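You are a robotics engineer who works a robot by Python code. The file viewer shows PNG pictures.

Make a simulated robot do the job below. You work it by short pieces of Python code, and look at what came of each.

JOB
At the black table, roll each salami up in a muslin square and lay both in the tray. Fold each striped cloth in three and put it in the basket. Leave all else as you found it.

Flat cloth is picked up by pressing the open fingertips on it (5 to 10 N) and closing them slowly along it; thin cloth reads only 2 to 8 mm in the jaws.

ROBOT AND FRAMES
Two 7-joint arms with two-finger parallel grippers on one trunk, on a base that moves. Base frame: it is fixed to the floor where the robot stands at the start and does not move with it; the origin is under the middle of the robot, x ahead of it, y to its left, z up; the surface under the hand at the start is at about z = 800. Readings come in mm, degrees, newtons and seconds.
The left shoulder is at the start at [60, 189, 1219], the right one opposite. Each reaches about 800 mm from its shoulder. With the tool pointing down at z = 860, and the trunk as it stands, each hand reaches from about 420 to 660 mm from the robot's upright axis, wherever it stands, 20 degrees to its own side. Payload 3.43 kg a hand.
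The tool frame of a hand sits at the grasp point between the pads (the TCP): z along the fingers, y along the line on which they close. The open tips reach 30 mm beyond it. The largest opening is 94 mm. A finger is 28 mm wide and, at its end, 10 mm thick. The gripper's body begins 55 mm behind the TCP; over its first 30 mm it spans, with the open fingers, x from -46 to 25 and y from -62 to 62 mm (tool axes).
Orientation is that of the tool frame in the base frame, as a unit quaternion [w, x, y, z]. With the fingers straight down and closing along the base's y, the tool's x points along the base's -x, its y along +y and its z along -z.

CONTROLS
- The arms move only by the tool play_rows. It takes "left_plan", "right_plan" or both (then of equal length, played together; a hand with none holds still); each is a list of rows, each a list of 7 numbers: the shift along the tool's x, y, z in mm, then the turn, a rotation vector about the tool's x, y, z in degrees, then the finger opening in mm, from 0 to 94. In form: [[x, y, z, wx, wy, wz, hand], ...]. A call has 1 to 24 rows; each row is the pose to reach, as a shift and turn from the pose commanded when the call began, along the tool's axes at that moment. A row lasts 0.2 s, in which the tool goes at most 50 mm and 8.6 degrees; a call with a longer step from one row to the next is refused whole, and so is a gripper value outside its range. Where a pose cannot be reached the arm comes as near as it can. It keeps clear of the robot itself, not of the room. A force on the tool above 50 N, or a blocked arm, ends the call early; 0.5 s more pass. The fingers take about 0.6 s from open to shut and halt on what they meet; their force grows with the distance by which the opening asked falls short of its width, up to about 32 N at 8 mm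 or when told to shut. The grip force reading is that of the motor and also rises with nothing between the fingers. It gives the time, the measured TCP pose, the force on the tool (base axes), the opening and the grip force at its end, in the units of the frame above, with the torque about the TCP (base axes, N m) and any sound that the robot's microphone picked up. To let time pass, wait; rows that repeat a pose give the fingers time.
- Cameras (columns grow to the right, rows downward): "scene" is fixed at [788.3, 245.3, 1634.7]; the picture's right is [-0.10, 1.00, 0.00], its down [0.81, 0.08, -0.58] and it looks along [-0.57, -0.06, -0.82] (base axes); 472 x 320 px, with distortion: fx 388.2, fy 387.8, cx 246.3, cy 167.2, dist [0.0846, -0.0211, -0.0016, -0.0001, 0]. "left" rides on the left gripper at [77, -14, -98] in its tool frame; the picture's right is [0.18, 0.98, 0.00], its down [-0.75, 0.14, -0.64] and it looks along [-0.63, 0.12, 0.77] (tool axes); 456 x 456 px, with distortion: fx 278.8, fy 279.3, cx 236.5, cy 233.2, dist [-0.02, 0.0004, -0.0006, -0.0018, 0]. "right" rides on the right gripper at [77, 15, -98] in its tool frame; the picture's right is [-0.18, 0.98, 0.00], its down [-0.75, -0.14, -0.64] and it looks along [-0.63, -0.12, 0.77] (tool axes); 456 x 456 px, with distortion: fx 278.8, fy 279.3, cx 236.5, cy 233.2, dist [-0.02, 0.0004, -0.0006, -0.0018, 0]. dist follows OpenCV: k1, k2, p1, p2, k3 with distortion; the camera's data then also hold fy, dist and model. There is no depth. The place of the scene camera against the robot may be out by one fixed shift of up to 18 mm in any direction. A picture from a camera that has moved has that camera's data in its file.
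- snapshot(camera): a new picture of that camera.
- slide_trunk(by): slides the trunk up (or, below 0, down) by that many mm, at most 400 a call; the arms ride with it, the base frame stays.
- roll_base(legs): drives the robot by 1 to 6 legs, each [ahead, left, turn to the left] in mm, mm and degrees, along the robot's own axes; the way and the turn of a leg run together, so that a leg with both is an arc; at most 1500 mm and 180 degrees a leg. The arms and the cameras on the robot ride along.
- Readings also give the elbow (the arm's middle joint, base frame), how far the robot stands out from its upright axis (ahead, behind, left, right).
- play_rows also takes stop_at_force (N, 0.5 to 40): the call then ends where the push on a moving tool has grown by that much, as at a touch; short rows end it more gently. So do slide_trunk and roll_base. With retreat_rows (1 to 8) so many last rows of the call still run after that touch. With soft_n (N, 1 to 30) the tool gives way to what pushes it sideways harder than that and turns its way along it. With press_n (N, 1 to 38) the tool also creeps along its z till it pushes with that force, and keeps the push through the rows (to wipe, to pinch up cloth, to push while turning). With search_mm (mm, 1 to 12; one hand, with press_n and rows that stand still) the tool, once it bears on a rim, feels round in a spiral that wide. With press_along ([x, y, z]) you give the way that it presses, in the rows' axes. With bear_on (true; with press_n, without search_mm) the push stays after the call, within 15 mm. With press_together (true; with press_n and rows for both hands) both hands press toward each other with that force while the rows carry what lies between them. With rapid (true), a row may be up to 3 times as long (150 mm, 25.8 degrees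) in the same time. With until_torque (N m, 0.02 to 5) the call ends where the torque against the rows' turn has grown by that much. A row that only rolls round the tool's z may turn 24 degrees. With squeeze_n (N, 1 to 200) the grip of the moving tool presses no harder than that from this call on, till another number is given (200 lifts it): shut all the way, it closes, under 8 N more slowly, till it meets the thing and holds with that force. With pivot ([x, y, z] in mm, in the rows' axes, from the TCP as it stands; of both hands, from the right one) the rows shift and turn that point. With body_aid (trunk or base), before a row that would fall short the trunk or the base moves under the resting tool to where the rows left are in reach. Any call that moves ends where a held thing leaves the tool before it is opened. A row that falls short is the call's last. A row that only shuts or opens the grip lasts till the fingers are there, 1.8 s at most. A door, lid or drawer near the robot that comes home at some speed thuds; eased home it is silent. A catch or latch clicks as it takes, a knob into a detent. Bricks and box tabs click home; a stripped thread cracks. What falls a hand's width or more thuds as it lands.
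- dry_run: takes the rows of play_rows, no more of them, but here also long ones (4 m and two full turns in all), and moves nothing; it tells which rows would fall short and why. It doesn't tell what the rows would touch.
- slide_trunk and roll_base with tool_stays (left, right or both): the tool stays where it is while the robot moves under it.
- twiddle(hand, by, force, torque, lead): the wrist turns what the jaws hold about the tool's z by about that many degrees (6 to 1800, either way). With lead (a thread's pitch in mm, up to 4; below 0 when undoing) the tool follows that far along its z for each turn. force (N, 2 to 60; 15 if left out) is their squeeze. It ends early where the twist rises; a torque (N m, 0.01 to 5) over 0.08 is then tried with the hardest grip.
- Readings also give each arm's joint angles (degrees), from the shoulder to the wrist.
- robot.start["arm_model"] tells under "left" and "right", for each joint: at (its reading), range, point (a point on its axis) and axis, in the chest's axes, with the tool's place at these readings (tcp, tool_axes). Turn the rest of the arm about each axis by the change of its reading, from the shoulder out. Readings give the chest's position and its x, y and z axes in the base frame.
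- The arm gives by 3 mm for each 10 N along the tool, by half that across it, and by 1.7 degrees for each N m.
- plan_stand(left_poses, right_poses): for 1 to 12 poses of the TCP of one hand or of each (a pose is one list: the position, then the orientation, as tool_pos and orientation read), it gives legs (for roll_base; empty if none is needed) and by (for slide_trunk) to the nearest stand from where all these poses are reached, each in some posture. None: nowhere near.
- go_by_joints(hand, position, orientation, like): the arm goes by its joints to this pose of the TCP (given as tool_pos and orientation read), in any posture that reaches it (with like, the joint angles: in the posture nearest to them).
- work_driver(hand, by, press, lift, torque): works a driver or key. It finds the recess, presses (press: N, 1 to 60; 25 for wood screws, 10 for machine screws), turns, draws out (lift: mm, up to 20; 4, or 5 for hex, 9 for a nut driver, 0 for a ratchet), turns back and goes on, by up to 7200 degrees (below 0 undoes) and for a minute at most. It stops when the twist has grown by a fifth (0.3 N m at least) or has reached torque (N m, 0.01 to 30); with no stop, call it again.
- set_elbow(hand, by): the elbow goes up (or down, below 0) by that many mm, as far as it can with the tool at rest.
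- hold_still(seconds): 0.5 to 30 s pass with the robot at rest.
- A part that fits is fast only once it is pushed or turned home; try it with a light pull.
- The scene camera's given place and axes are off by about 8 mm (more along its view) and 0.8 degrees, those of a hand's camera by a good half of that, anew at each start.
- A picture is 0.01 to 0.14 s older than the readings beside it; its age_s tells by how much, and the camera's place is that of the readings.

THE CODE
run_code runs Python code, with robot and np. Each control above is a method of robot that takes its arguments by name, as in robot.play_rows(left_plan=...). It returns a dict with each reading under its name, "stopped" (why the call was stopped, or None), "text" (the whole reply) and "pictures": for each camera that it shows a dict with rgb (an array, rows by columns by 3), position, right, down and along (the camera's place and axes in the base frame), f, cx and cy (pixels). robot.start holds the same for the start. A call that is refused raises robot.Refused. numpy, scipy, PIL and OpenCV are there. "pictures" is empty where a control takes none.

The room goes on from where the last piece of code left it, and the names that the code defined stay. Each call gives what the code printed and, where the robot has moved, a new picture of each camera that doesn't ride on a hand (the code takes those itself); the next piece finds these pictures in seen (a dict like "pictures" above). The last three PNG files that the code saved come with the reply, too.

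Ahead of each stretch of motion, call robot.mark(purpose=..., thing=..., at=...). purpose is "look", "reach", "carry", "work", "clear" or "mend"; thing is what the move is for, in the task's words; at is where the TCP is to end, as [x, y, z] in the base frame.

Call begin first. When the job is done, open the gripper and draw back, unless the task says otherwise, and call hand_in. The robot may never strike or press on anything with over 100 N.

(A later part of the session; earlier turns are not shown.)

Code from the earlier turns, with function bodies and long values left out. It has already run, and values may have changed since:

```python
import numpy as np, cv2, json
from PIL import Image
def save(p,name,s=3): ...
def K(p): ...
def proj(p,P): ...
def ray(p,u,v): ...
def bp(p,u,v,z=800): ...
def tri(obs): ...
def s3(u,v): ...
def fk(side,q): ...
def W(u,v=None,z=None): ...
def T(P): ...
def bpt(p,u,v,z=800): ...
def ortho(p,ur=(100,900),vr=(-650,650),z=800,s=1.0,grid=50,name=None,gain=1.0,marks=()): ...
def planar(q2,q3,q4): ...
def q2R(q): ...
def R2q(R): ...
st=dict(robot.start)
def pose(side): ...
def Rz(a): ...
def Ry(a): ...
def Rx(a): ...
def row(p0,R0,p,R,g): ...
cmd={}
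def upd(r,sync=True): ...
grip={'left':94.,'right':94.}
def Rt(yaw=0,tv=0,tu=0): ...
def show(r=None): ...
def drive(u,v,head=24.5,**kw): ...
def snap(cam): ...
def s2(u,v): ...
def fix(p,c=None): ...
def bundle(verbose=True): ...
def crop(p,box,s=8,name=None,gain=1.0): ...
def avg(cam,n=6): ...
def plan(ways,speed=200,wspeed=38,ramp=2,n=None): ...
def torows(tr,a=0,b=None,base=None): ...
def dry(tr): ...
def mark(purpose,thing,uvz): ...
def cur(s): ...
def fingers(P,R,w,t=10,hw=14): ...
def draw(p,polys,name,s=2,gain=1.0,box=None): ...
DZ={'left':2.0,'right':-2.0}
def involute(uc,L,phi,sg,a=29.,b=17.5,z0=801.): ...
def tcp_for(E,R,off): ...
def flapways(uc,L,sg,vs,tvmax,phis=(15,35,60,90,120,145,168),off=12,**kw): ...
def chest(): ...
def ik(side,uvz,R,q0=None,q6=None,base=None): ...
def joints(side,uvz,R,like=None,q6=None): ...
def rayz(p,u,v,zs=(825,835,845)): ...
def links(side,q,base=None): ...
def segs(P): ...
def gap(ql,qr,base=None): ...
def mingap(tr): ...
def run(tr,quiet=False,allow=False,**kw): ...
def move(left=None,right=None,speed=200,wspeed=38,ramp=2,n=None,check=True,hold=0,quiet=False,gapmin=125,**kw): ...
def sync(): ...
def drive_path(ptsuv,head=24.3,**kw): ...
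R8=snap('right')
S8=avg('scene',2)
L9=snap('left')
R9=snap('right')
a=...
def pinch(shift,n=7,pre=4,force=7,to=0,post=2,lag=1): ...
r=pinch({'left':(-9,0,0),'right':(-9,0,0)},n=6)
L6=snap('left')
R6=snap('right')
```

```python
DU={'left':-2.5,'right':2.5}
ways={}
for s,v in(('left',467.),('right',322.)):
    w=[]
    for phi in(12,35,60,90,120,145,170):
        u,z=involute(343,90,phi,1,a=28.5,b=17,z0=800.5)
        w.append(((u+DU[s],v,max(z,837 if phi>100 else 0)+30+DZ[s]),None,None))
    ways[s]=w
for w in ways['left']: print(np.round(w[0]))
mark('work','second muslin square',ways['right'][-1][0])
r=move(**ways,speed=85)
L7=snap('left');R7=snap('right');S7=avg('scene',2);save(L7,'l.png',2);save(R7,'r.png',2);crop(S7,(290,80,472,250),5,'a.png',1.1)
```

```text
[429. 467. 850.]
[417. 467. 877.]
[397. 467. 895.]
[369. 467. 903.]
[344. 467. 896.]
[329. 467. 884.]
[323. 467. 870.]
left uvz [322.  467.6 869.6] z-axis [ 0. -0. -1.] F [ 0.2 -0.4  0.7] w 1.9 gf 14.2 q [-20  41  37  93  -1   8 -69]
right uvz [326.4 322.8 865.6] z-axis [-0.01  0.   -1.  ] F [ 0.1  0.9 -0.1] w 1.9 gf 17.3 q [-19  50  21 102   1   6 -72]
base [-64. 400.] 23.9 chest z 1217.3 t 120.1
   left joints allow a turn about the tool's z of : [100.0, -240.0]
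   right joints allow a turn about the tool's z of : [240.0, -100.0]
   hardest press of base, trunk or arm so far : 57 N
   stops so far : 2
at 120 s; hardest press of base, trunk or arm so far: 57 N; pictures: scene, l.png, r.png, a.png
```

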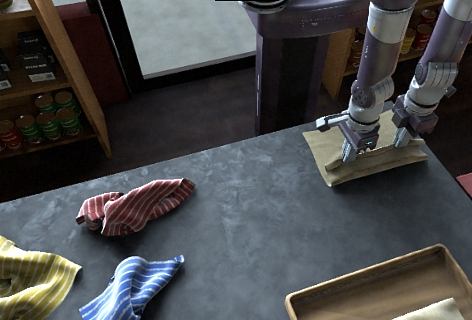

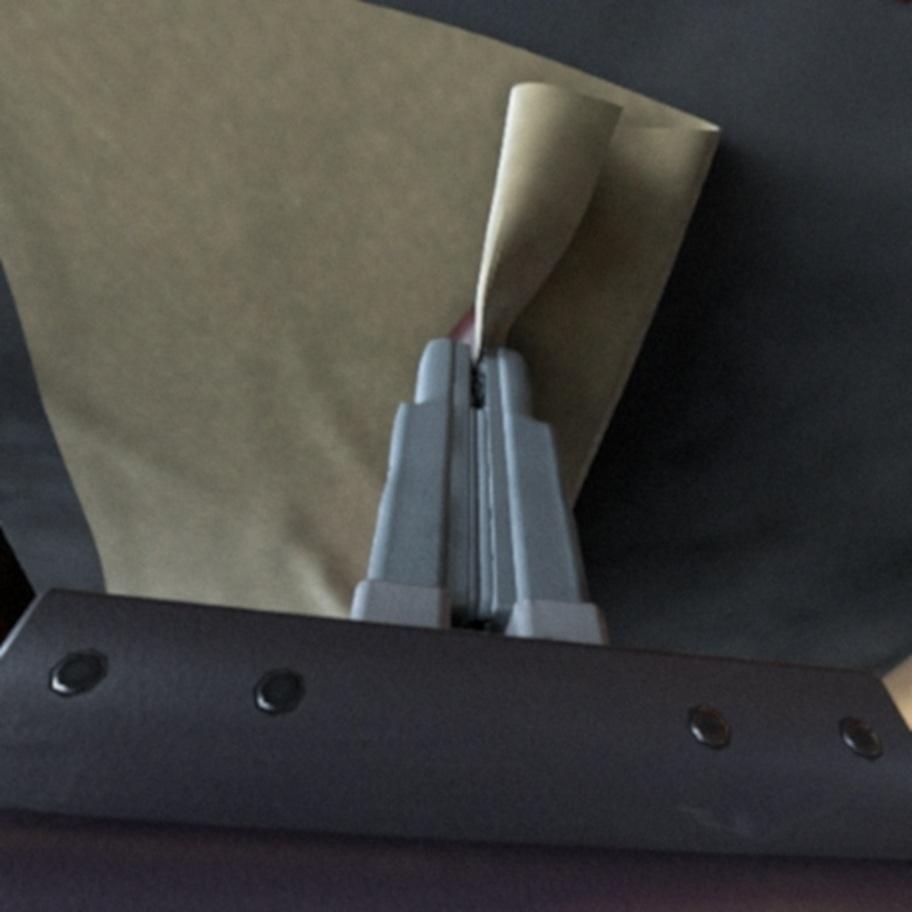

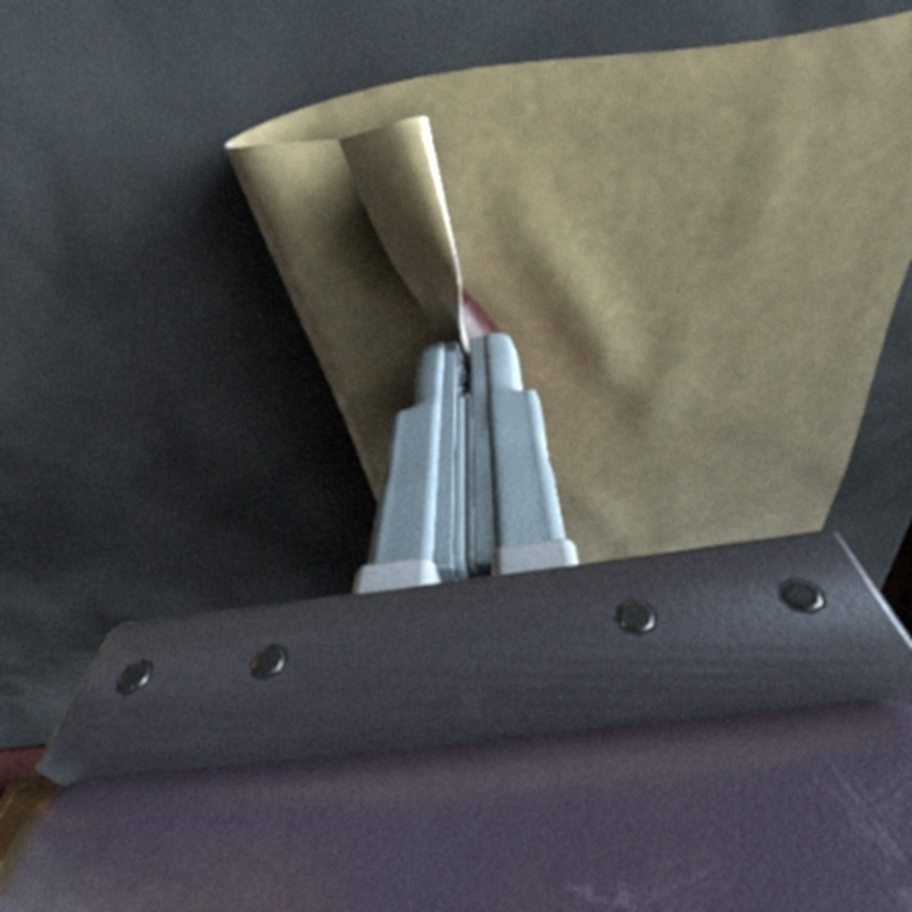

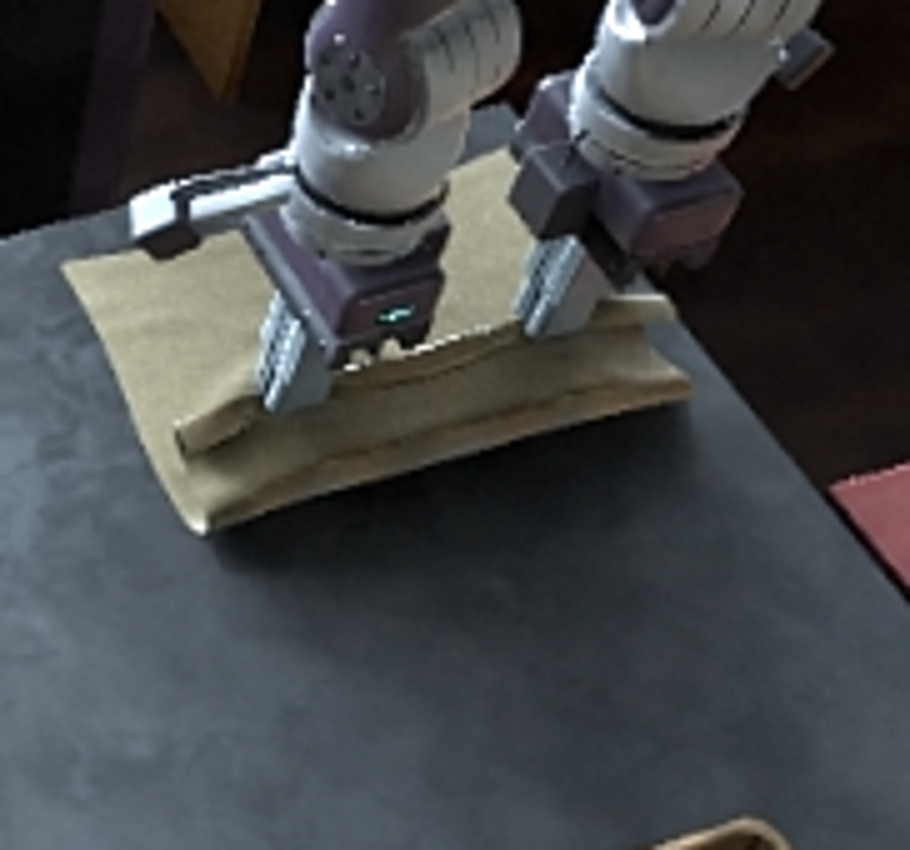

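```python
seq=[(312,835.5),(302,832.5),(295,827.5),(287,819),(272,817)]
mark('work','second muslin square',(274,322,845))
move(**{s:[((u+DU[s],v,z+30+DZ[s]),None,26) for u,z in seq] for s,v in(('left',467.),('right',322.))},speed=35,ramp=1,quiet=True)
mark('reach','second muslin square',(202,308,864))
move(left=[((245,478,862),None,26),((200,494,868),None,26)],right=[((250,318,858),None,26),((203,308,864),None,26)],speed=120)
L9=snap('left');R9=snap('right');S7=avg('scene',2);crop(S7,(290,80,472,250),5,'a.png',1.1)
a=[ortho(fix(L9),(130,380),(230,570),z=802.5,s=3,gain=1.3,grid=10),ortho(fix(R9),(130,380),(230,570),z=798.5,s=3,gain=1.3,grid=10)]
Image.fromarray(np.vstack(a)).save('o1.png'); print(gap(st['left_joint angles'],st['right_joint angles']))
```

```text
left uvz [198.6 494.3 867.6] z-axis [ 0. -0. -1.] F [-0.2  0.1  0.3] w 26.0 gf 0.0 q [-25   8  81  90  -4   1 -61]
right uvz [200.7 309.3 864.1] z-axis [-0.  0. -1.] F [-0.4 -0.2  0.3] w 26.0 gf 0.0 q [-26  51  21 128  -1 -20 -64]
base [-64. 400.] 23.9 chest z 1218.4 t 124.4
   left joints allow a turn about the tool's z of : [270.0, -360.0]
   right joints allow a turn about the tool's z of : [230.0, -100.0]
   hardest press of base, trunk or arm so far : 57 N
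   stops so far : 2
(np.float64(171.5), array([ 196.,  494., 1257.]), array([ 257.,  334., 1256.]))
at 124 s; hardest press of base, trunk or arm so far: 57 N; pictures: scene, a.png, o1.png
```

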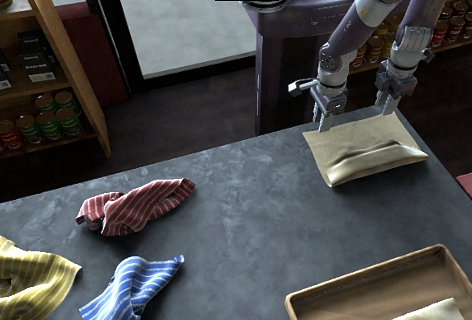

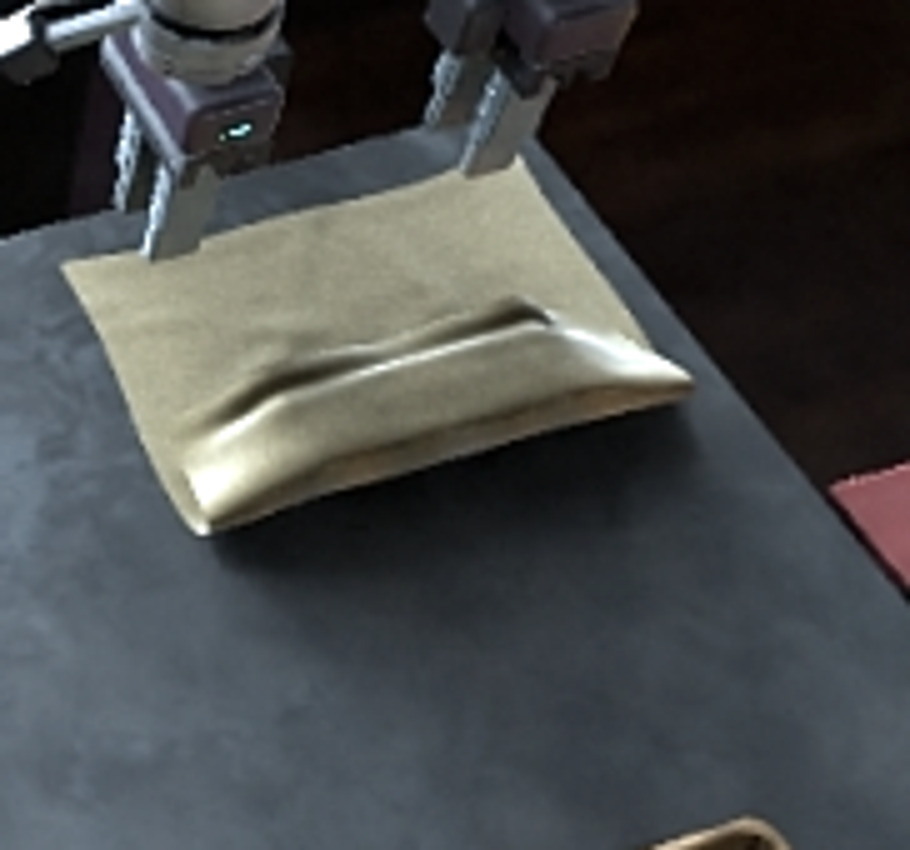

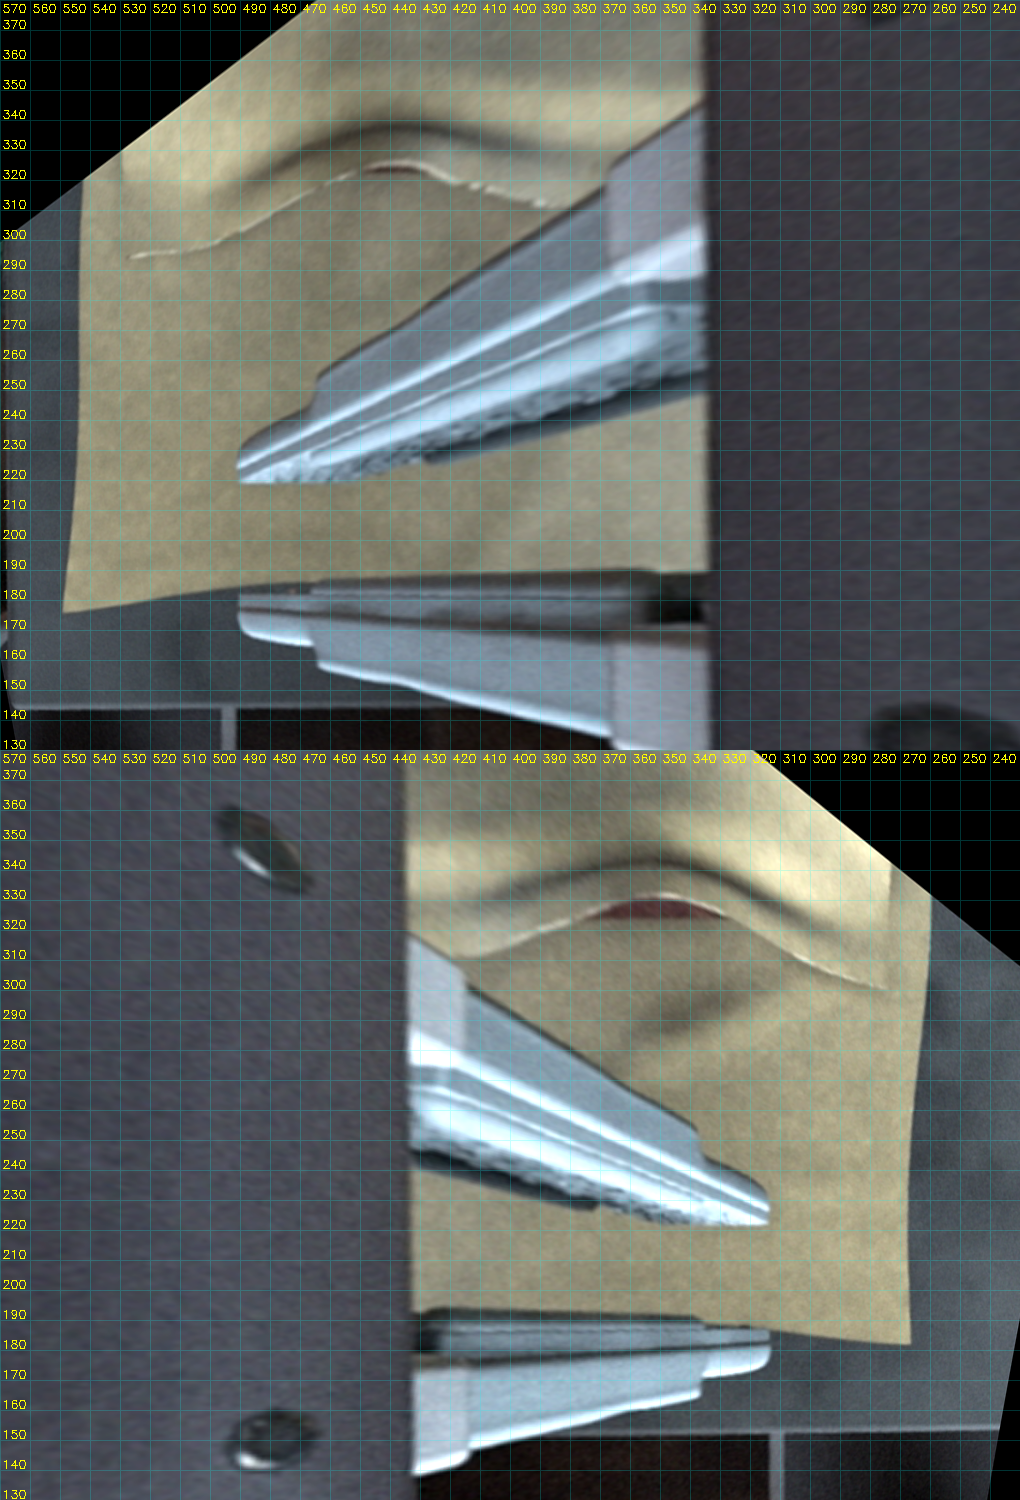

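```python
sync()
move(left=[((202.3,484,835),None,24)],right=[((204.5,322,831),None,24)],speed=100,quiet=True)
r=pinch({'left':(9,0,0),'right':(9,0,0)},n=6)
assert 1<st['left_grip_width']<9 and 1<st['right_grip_width']<9
ways={}
for s,v in(('left',484.),('right',322.)):
    w=[]
    for phi in(10,30,55,85,115,145,175,195):
        u,z=involute(343,133,phi,-1,a=30,b=18.5,z0=800.5)
        w.append(((u+DU[s]*.6,v,z+30+DZ[s]),None,None))
    w.append(((394+DU[s]*.6,v,809+30+DZ[s]),None,None))
    ways[s]=w
for w in ways['left']: print(np.round(w[0]))
mark('work','second muslin square',ways['right'][-1][0])
r=move(**ways,speed=100)
L7=snap('left');R7=snap('right');S7=avg('scene',2);save(L7,'l.png',2);save(R7,'r.png',2);crop(S7,(290,80,472,250),5,'a.png',1.1)
```

```text
left uvz [209.5 483.9 831.8] z-axis [ 0.  0. -1.] F [-3.2 -1.8 13.9] w 2.2 gf 5.6 q [-26  17  84  78  -4   1 -60]
right uvz [213.2 322.3 828.9] z-axis [-0.  0. -1.] F [-0.8  1.4  1.6] w 1.9 gf 11.0 q [-28  58  21 120  -1 -18 -62]
base [-64. 400.] 23.9 chest z 1218.5 t 128.8
   left joints allow a turn about the tool's z of : [270.0, -360.0]
   right joints allow a turn about the tool's z of : [230.0, -110.0]
   hardest press of base, trunk or arm so far : 57 N
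   stops so far : 2
[210. 484. 855.]
[224. 484. 893.]
[255. 484. 927.]
[303. 484. 945.]
[350. 484. 937.]
[384. 484. 909.]
[397. 484. 875.]
[396. 484. 857.]
[392. 484. 841.]
left uvz [394.  483.9 842.1] z-axis [ 0.  0. -1.] F [-0.4 -0.7  0.6] w 2.2 gf 5.4 q [-15  43  54  58  -1  25 -75]
right uvz [396.6 320.8 837.6] z-axis [-0. -0. -1.] F [-0.8  0.7  1. ] w 1.9 gf 11.5 q [-16  66   8  91   0  16 -74]
base [-64. 400.] 23.9 chest z 1216.5 t 133.6
   left joints allow a turn about the tool's z of : [90.0, -240.0]
   right joints allow a turn about the tool's z of : [250.0, -100.0]
   hardest press of base, trunk or arm so far : 57 N
   stops so far : 2
at 134 s; hardest press of base, trunk or arm so far: 57 N; pictures: scene, l.png, r.png, a.png
```

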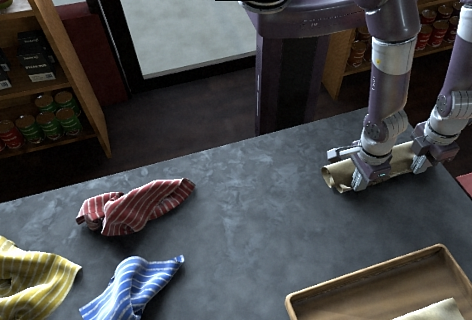

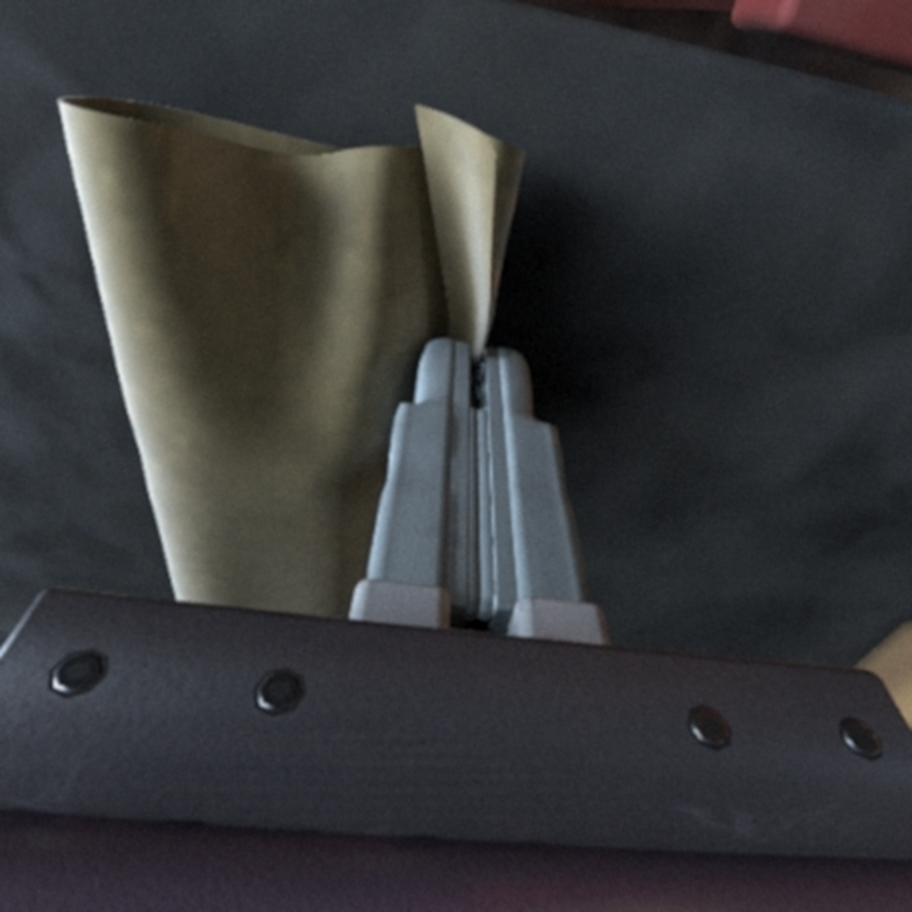

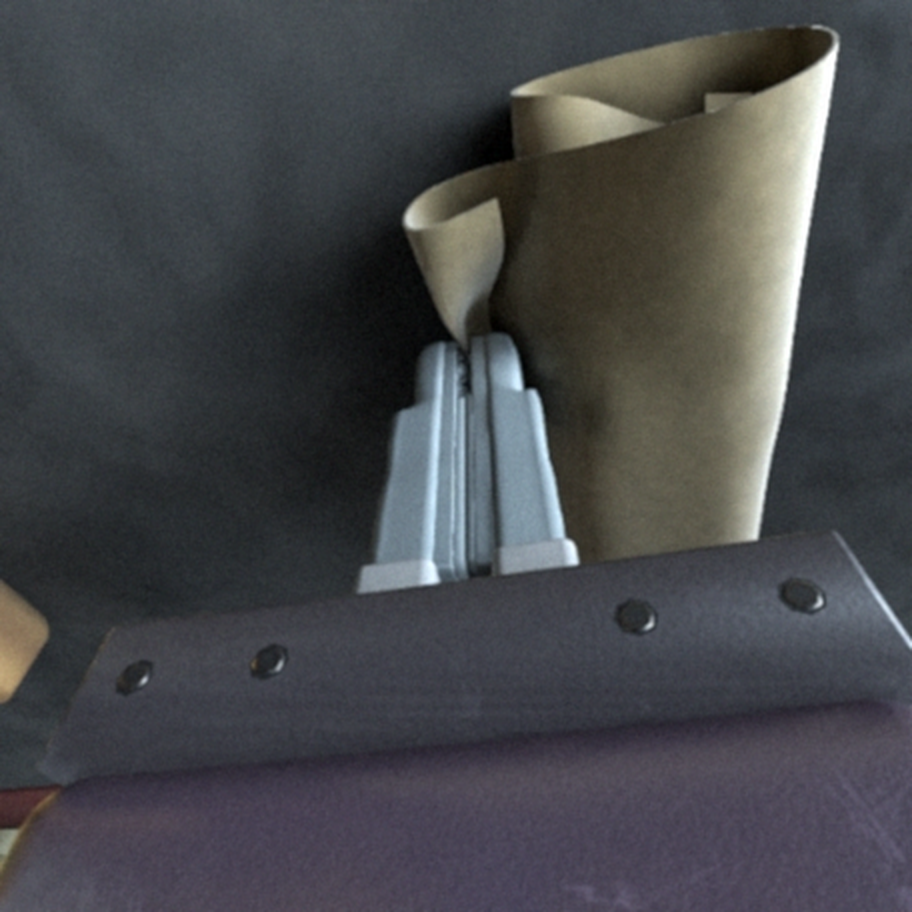

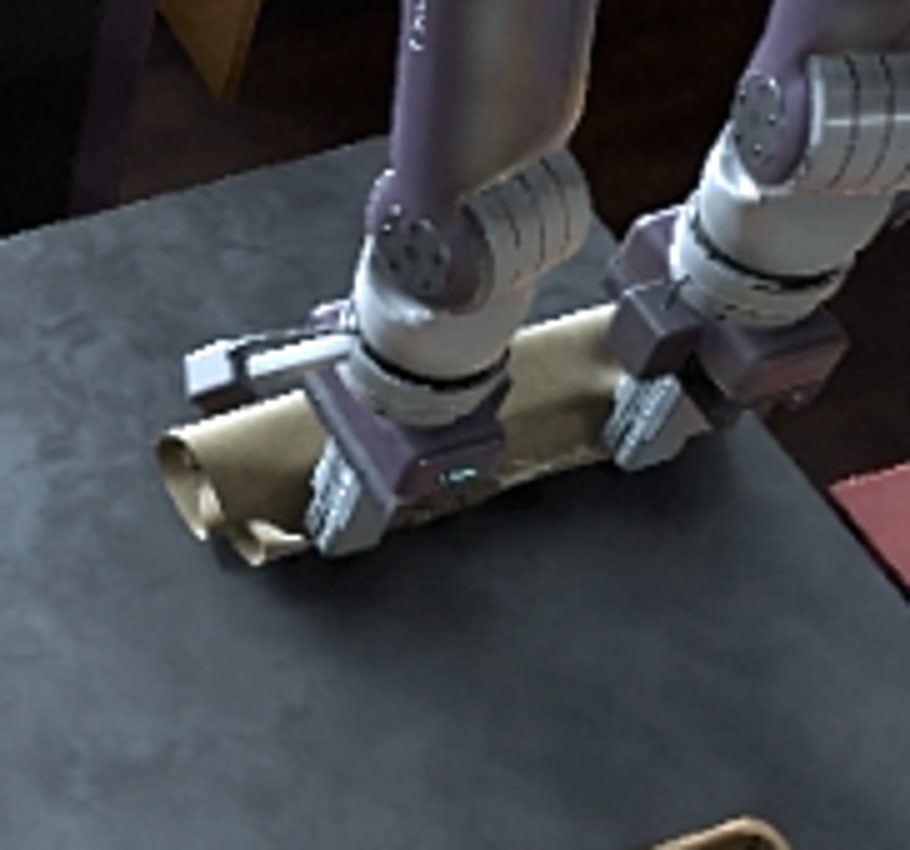

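```python
sync()
seq=[(407,805),(425,802.3),(450,802.3),(462,812)]
move(**{s:[((u+DU[s]*.6,v,z+30+DZ[s]),None,26) for u,z in seq] for s,v in(('left',484.),('right',321.))},speed=45,ramp=1,quiet=True)
mark('reach','second rolled salami',(358,396,915))
move(left=[((455,478,880),None,40),((410,440,905),None,70),((358,397,915),None,86)],right=[((465,310,876),None,30),((450,250,930),None,40),((400,170,960),Rt(60),50)],speed=200)
L8=snap('left');S7=avg('scene',2);save(L8,'l.png',2);crop(S7,(290,80,472,250),5,'a.png',1.1)
ortho(fix(L8),(270,450),(230,560),z=817,s=3.5,gain=1.3,grid=20,name='o1.png');
```

```text
left uvz [358.2 396.9 914.4] z-axis [ 0.  0. -1.] F [-0.2 -0.1  0.5] w 85.2 gf 0.2 q [-28  30  54  67   0  30 -62]
right uvz [399.2 168.7 958.9] z-axis [-0.  0. -1.] F [-0.5  0.1 -0.1] w 50.5 gf 0.0 q [  6  45   7 104   0  24 -66]
base [-64. 400.] 23.9 chest z 1216.5 t 138.4
   left joints allow a turn about the tool's z of : [110.0, -230.0]
   right joints allow a turn about the tool's z of : [240.0, -100.0]
   hardest press of base, trunk or arm so far : 57 N
   stops so far : 2
at 138 s; hardest press of base, trunk or arm so far: 57 N; pictures: scene, l.png, a.png, o1.png
```

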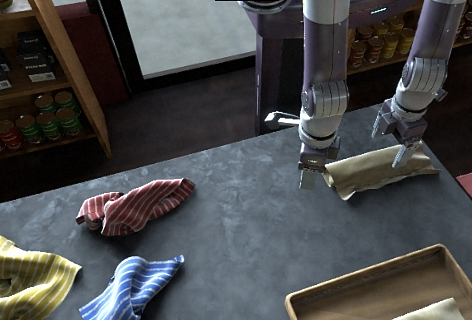

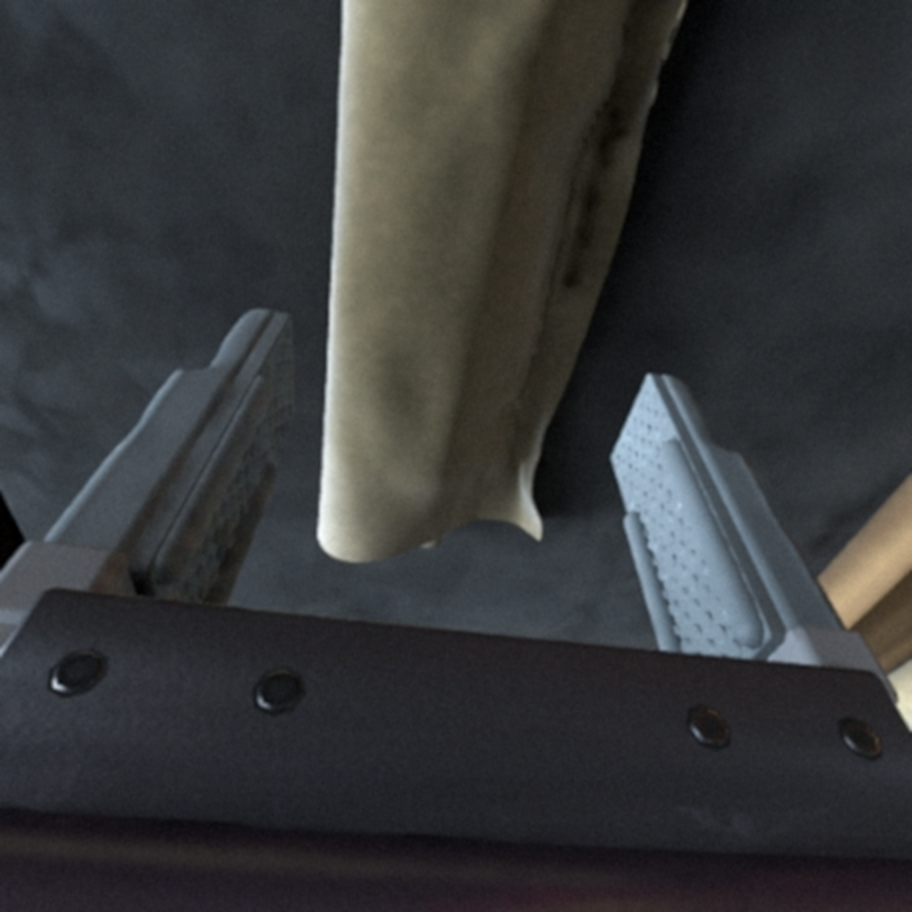

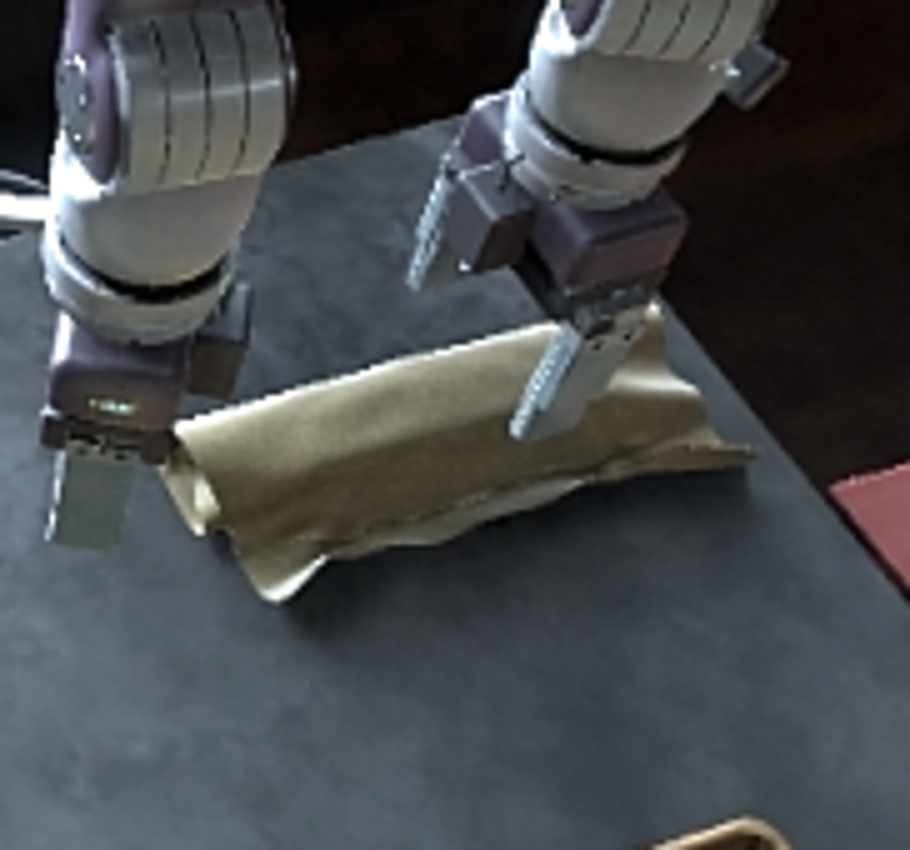

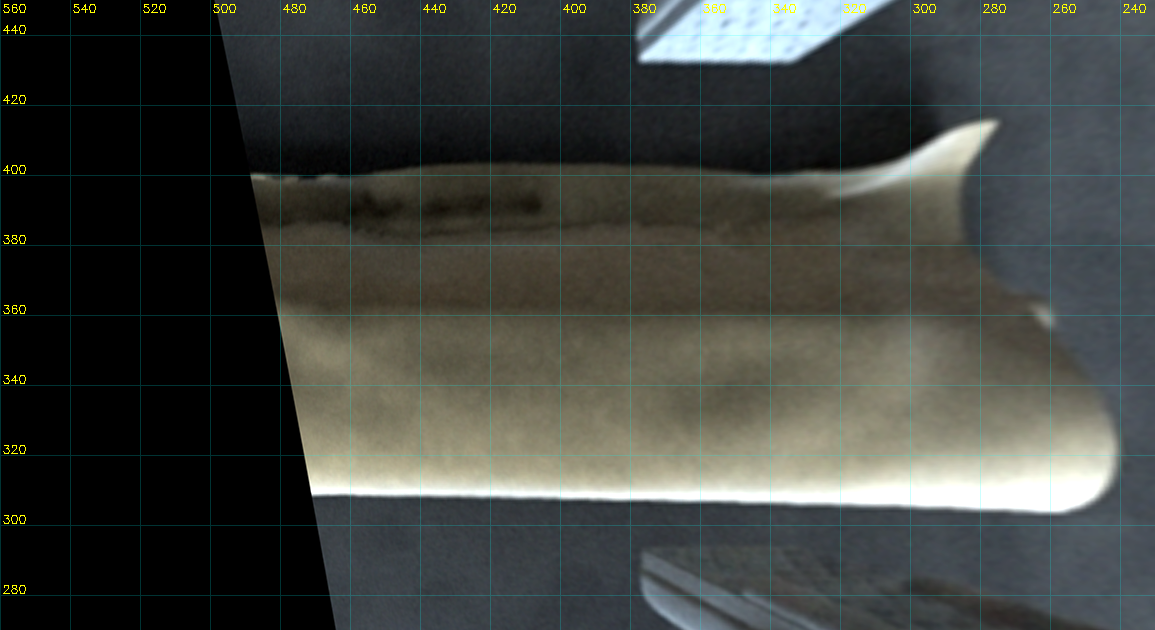

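```python
mark('reach','second rolled salami',(343,396,840))
move(left=[((343,396,874),Rt(-91),86)],speed=150,quiet=True)
r=move(left=[((343,396,840.5),None,86)],speed=60,ramp=0,stop_at_force=4)
if not r['stopped']:
    r=move(left=[(None,None,0)],n=1,hold=1,squeeze_n=16,check=False)
    mark('carry','second rolled salami',(400,400,925))
    move(left=[((346,396,868),None,None),((400,398,925),Rt(-90),None)],speed=120)
L8=snap('left');S7=avg('scene',2);save(L8,'l.png',2);crop(S7,(290,80,472,250),5,'a.png',1.3)
```

```text
left uvz [343.4 395.8 840.4] z-axis [-0.  0. -1.] F [-0.2 -0.1  0.1] w 85.2 gf 0.0 q [-29  41  55  61   0  22 -61]
right uvz [399.4 168.6 958.8] z-axis [-0.  0. -1.] F [-0.4  0.1  0. ] w 50.5 gf 0.0 q [  6  45   7 104   0  24 -66]
base [-64. 400.] 23.9 chest z 1216.5 t 140.9
   left joints allow a turn about the tool's z of : [110.0, -230.0]
   hardest press of base, trunk or arm so far : 57 N
   stops so far : 2
left uvz [343.  395.7 840.1] z-axis [ 0.  0. -1.] F [-0.2  0.4  0.5] w 56.4 gf 14.9 q [-29  41  55  61  -1  22 -61]
right uvz [399.4 168.8 958.8] z-axis [-0.  0. -1.] F [-0.5  0.  -0.1] w 50.5 gf 0.0 q [  6  45   7 104   0  24 -66]
base [-64. 400.] 23.9 chest z 1216.5 t 142.7
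   left_mean force : [-0.23, -0.02, 0.51]
   right_mean force : [-0.47, -0.15, -0.07]
   left joints allow a turn about the tool's z of : [110.0, -230.0]
   hardest press of base, trunk or arm so far : 57 N
   stops so far : 2
left uvz [400.6 397.9 924.7] z-axis [-0.  0. -1.] F [-0.1 -0.4 -2. ] w 56.4 gf 14.8 q [-25  36  47  61   0  36 -65]
right uvz [399.5 168.7 958.8] z-axis [-0.  0. -1.] F [-0.5  0.   0. ] w 50.5 gf 0.0 q [  6  45   7 104   0  24 -66]
base [-64. 400.] 23.9 chest z 1216.5 t 144.4
   left joints allow a turn about the tool's z of : [100.0, -230.0]
   hardest press of base, trunk or arm so far : 57 N
   stops so far : 2
at 145 s; hardest press of base, trunk or arm so far: 57 N; pictures: scene, l.png, a.png
```

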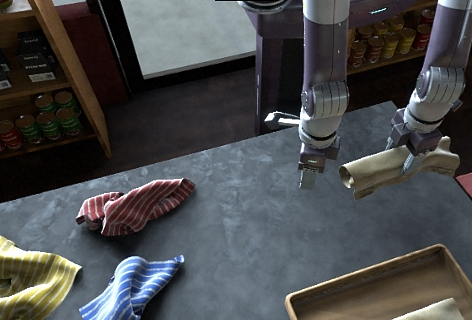

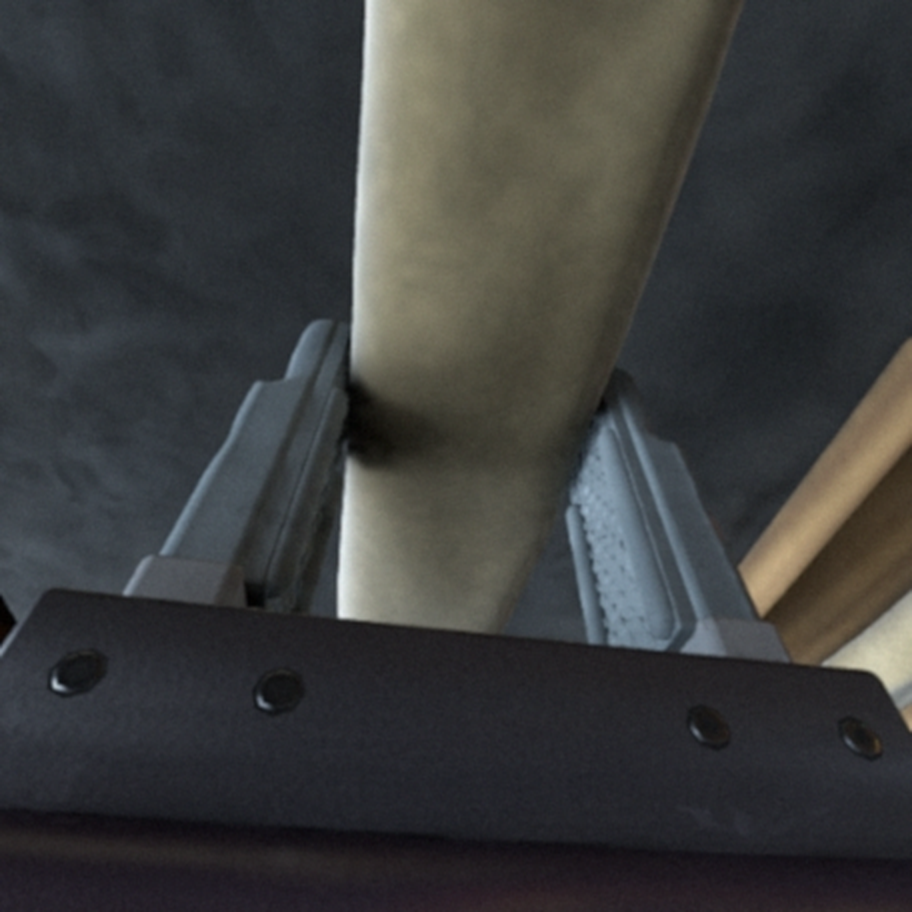

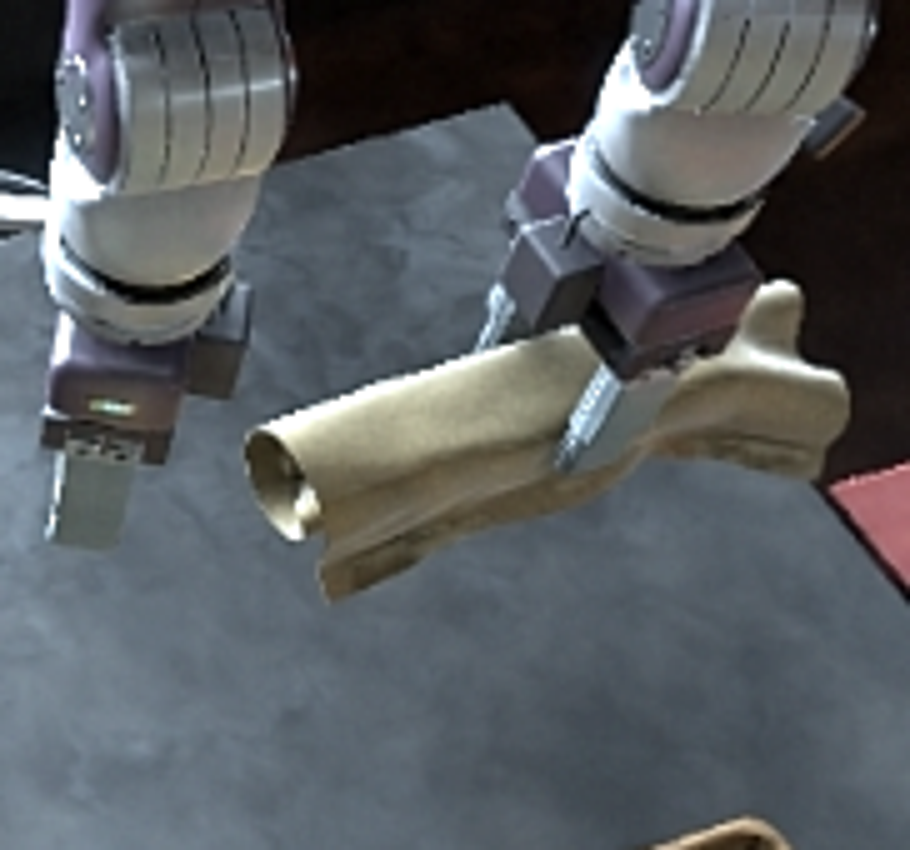

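```python
mark('carry','second rolled salami',(612,220,885))
r=drive_path([(-55,200),(85,170)]); sync()
move(left=[((590,205,900),Rt(-90),None),((612,221,882),None,None)],speed=150)
R8=snap('right');L8=snap('left');S7=avg('scene',2);save(R8,'r.png',2);save(L8,'l.png',2)
ortho(fix(L8),(540,840),(30,400),z=826,s=2.5,gain=1.3,grid=20,name='o1.png');
```

```text
left uvz [549.9 168.7 924.2] z-axis [-0.  0. -1.] F [-0.1  0.4 -2.1] w 56.4 gf 14.6 q [-25  36  47  61   0  36 -64]
right uvz [551.  -60.3 958. ] z-axis [-0.    0.01 -1.  ] F [-0.5  0.2 -0.2] w 50.5 gf 0.0 q [  6  45   7 104   0  24 -66]
base [ 86. 166.] 24.2 chest z 1216.4 t 151.6
   hardest press of base, trunk or arm so far : 57 N
   stops so far : 2
left uvz [611.4 221.5 882.4] z-axis [ 0. -0. -1.] F [-0.1  0.2 -1.9] w 56.4 gf 14.5 q [-16  52  40  49   0  39 -74]
right uvz [549.4 -59.8 958.5] z-axis [-0.  0. -1.] F [-0.3  0.3  0.1] w 50.5 gf 0.0 q [  6  45   7 104   0  24 -66]
base [ 85. 166.] 24.2 chest z 1216.4 t 153.2
   left joints allow a turn about the tool's z of : [90.0, -240.0]
   hardest press of base, trunk or arm so far : 57 N
   stops so far : 2
at 153 s; hardest press of base, trunk or arm so far: 57 N; pictures: scene, r.png, l.png, o1.png
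```

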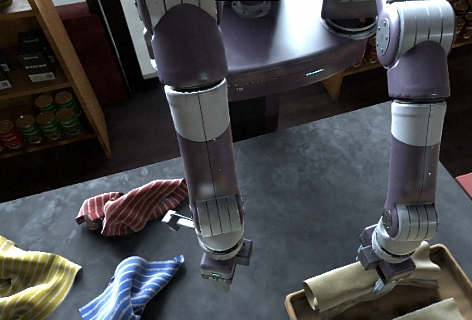

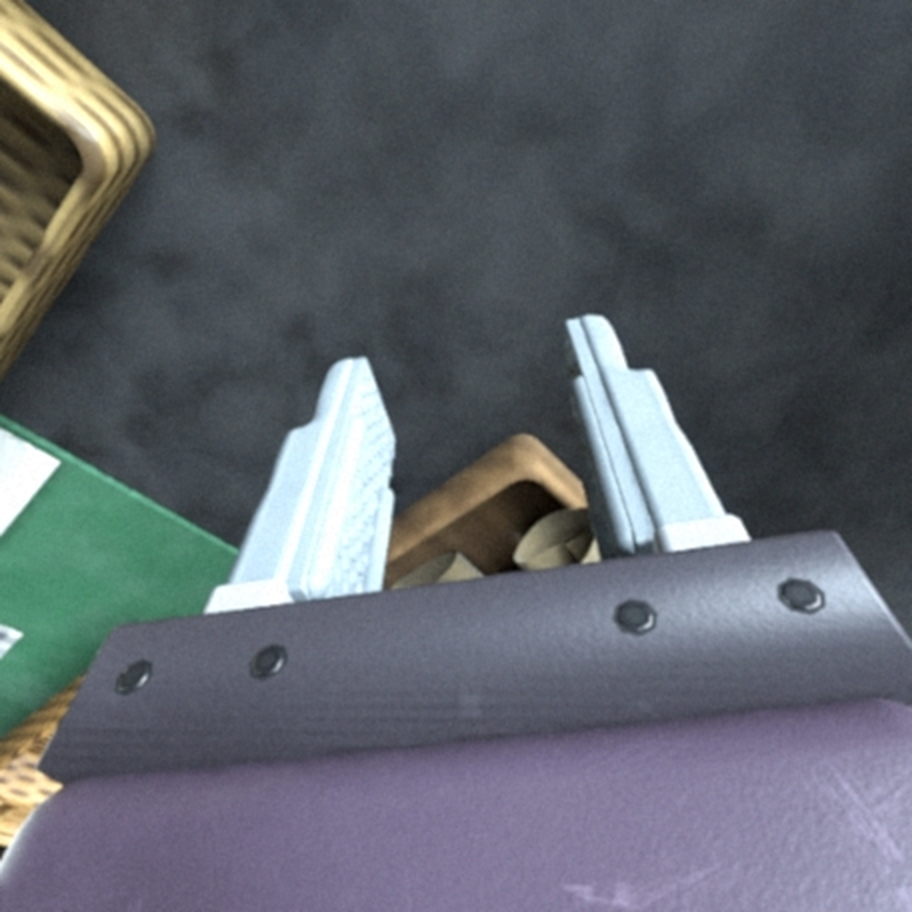

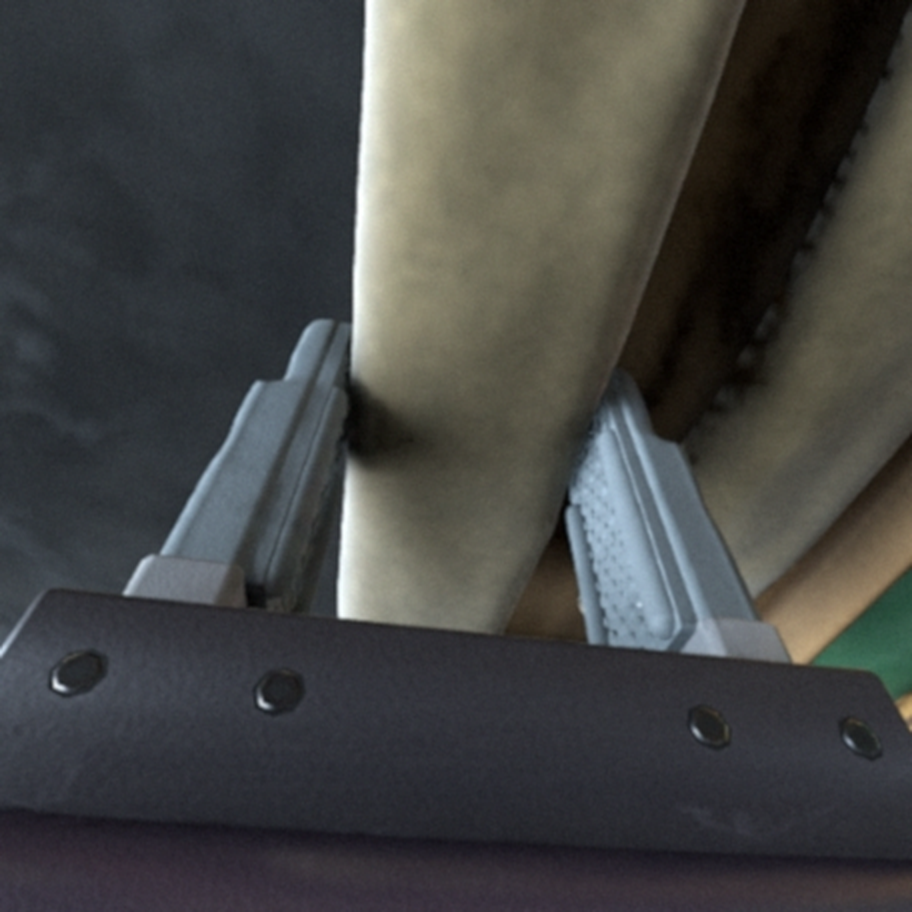

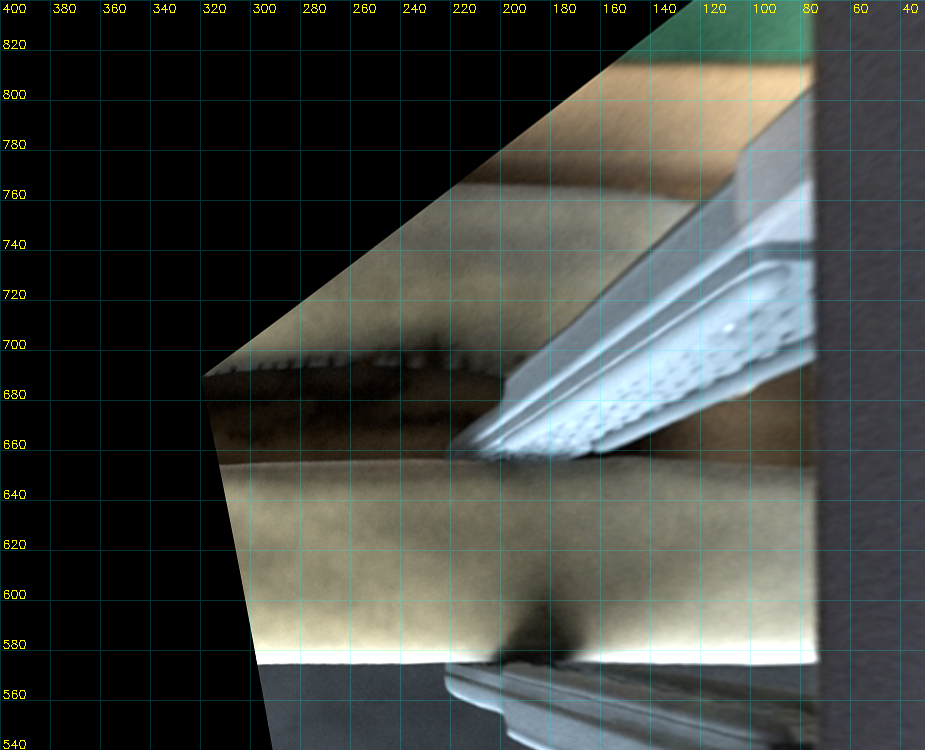

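```python
mark('carry','second rolled salami',(657,221,845))
move(left=[((624,221,872),None,None),((644,221,866),None,None),((653,221,856),None,None)],speed=60,quiet=True)
r=move(left=[((658,221,850),None,None),((658,221,838),None,None)],speed=25,ramp=0,stop_at_force=2.5)
if r['stopped'] and st['left_tool_pos'][2]<852:
    mark('clear','second rolled salami',(640,225,945))
    p=cur('left')
    move(left=[(p+(-2,0,0),None,67)],n=1,check=False,quiet=True)
    move(left=[(p+(-3,0,40),None,67),((640,228,945),Rt(-90,-4),67)],speed=150)
R8=snap('right');L8=snap('left');S7=avg('scene',2);save(L8,'l.png',2);save(R8,'r.png',2)
ortho(fix(L8),(540,840),(30,400),z=820,s=2.5,gain=1.3,grid=20,name='o1.png');
```

```text
STOPPED: stopped in row 4 (left hand): the force on the tool changed by as much as was asked; the commanded pose now lies on the row's line, as far along as the tool got
left uvz [657.8 221.3 846. ] z-axis [ 0. -0. -1.] F [-0.1  0.1 -1.2] w 56.4 gf 15.0 q [-15  72  27  34   0  47 -76]
right uvz [549.7 -59.8 958.3] z-axis [-0.  0. -1.] F [-0.7  0.6  0.1] w 50.5 gf 0.2 q [  6  45   7 104   0  24 -66]
base [ 85. 166.] 24.2 chest z 1216.3 t 156.4
   left joints allow a turn about the tool's z of : [90.0, -240.0]
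   hardest press of base, trunk or arm so far : 57 N
   stops so far : 2
   stopped in row 4 (left hand) : the force on the tool changed by as much as was asked; the commanded pose now lies on the row's line, as far along as the tool got
left uvz [639.3 228.  945. ] z-axis [ 0.07  0.   -1.  ] F [-0.7  0.3  0.5] w 67.3 gf 0.1 q [-15  45  38  51  -2  42 -74]
right uvz [549.5 -59.9 958.4] z-axis [-0.  0. -1.] F [-0.7  0.5  0. ] w 50.5 gf 0.0 q [  6  45   7 104   0  24 -66]
base [ 85. 166.] 24.2 chest z 1216.4 t 159.0
   left joints allow a turn about the tool's z of : [90.0, -240.0]
   hardest press of base, trunk or arm so far : 57 N
   stops so far : 2
at 159 s; hardest press of base, trunk or arm so far: 57 N; pictures: scene, l.png, r.png, o1.png
```

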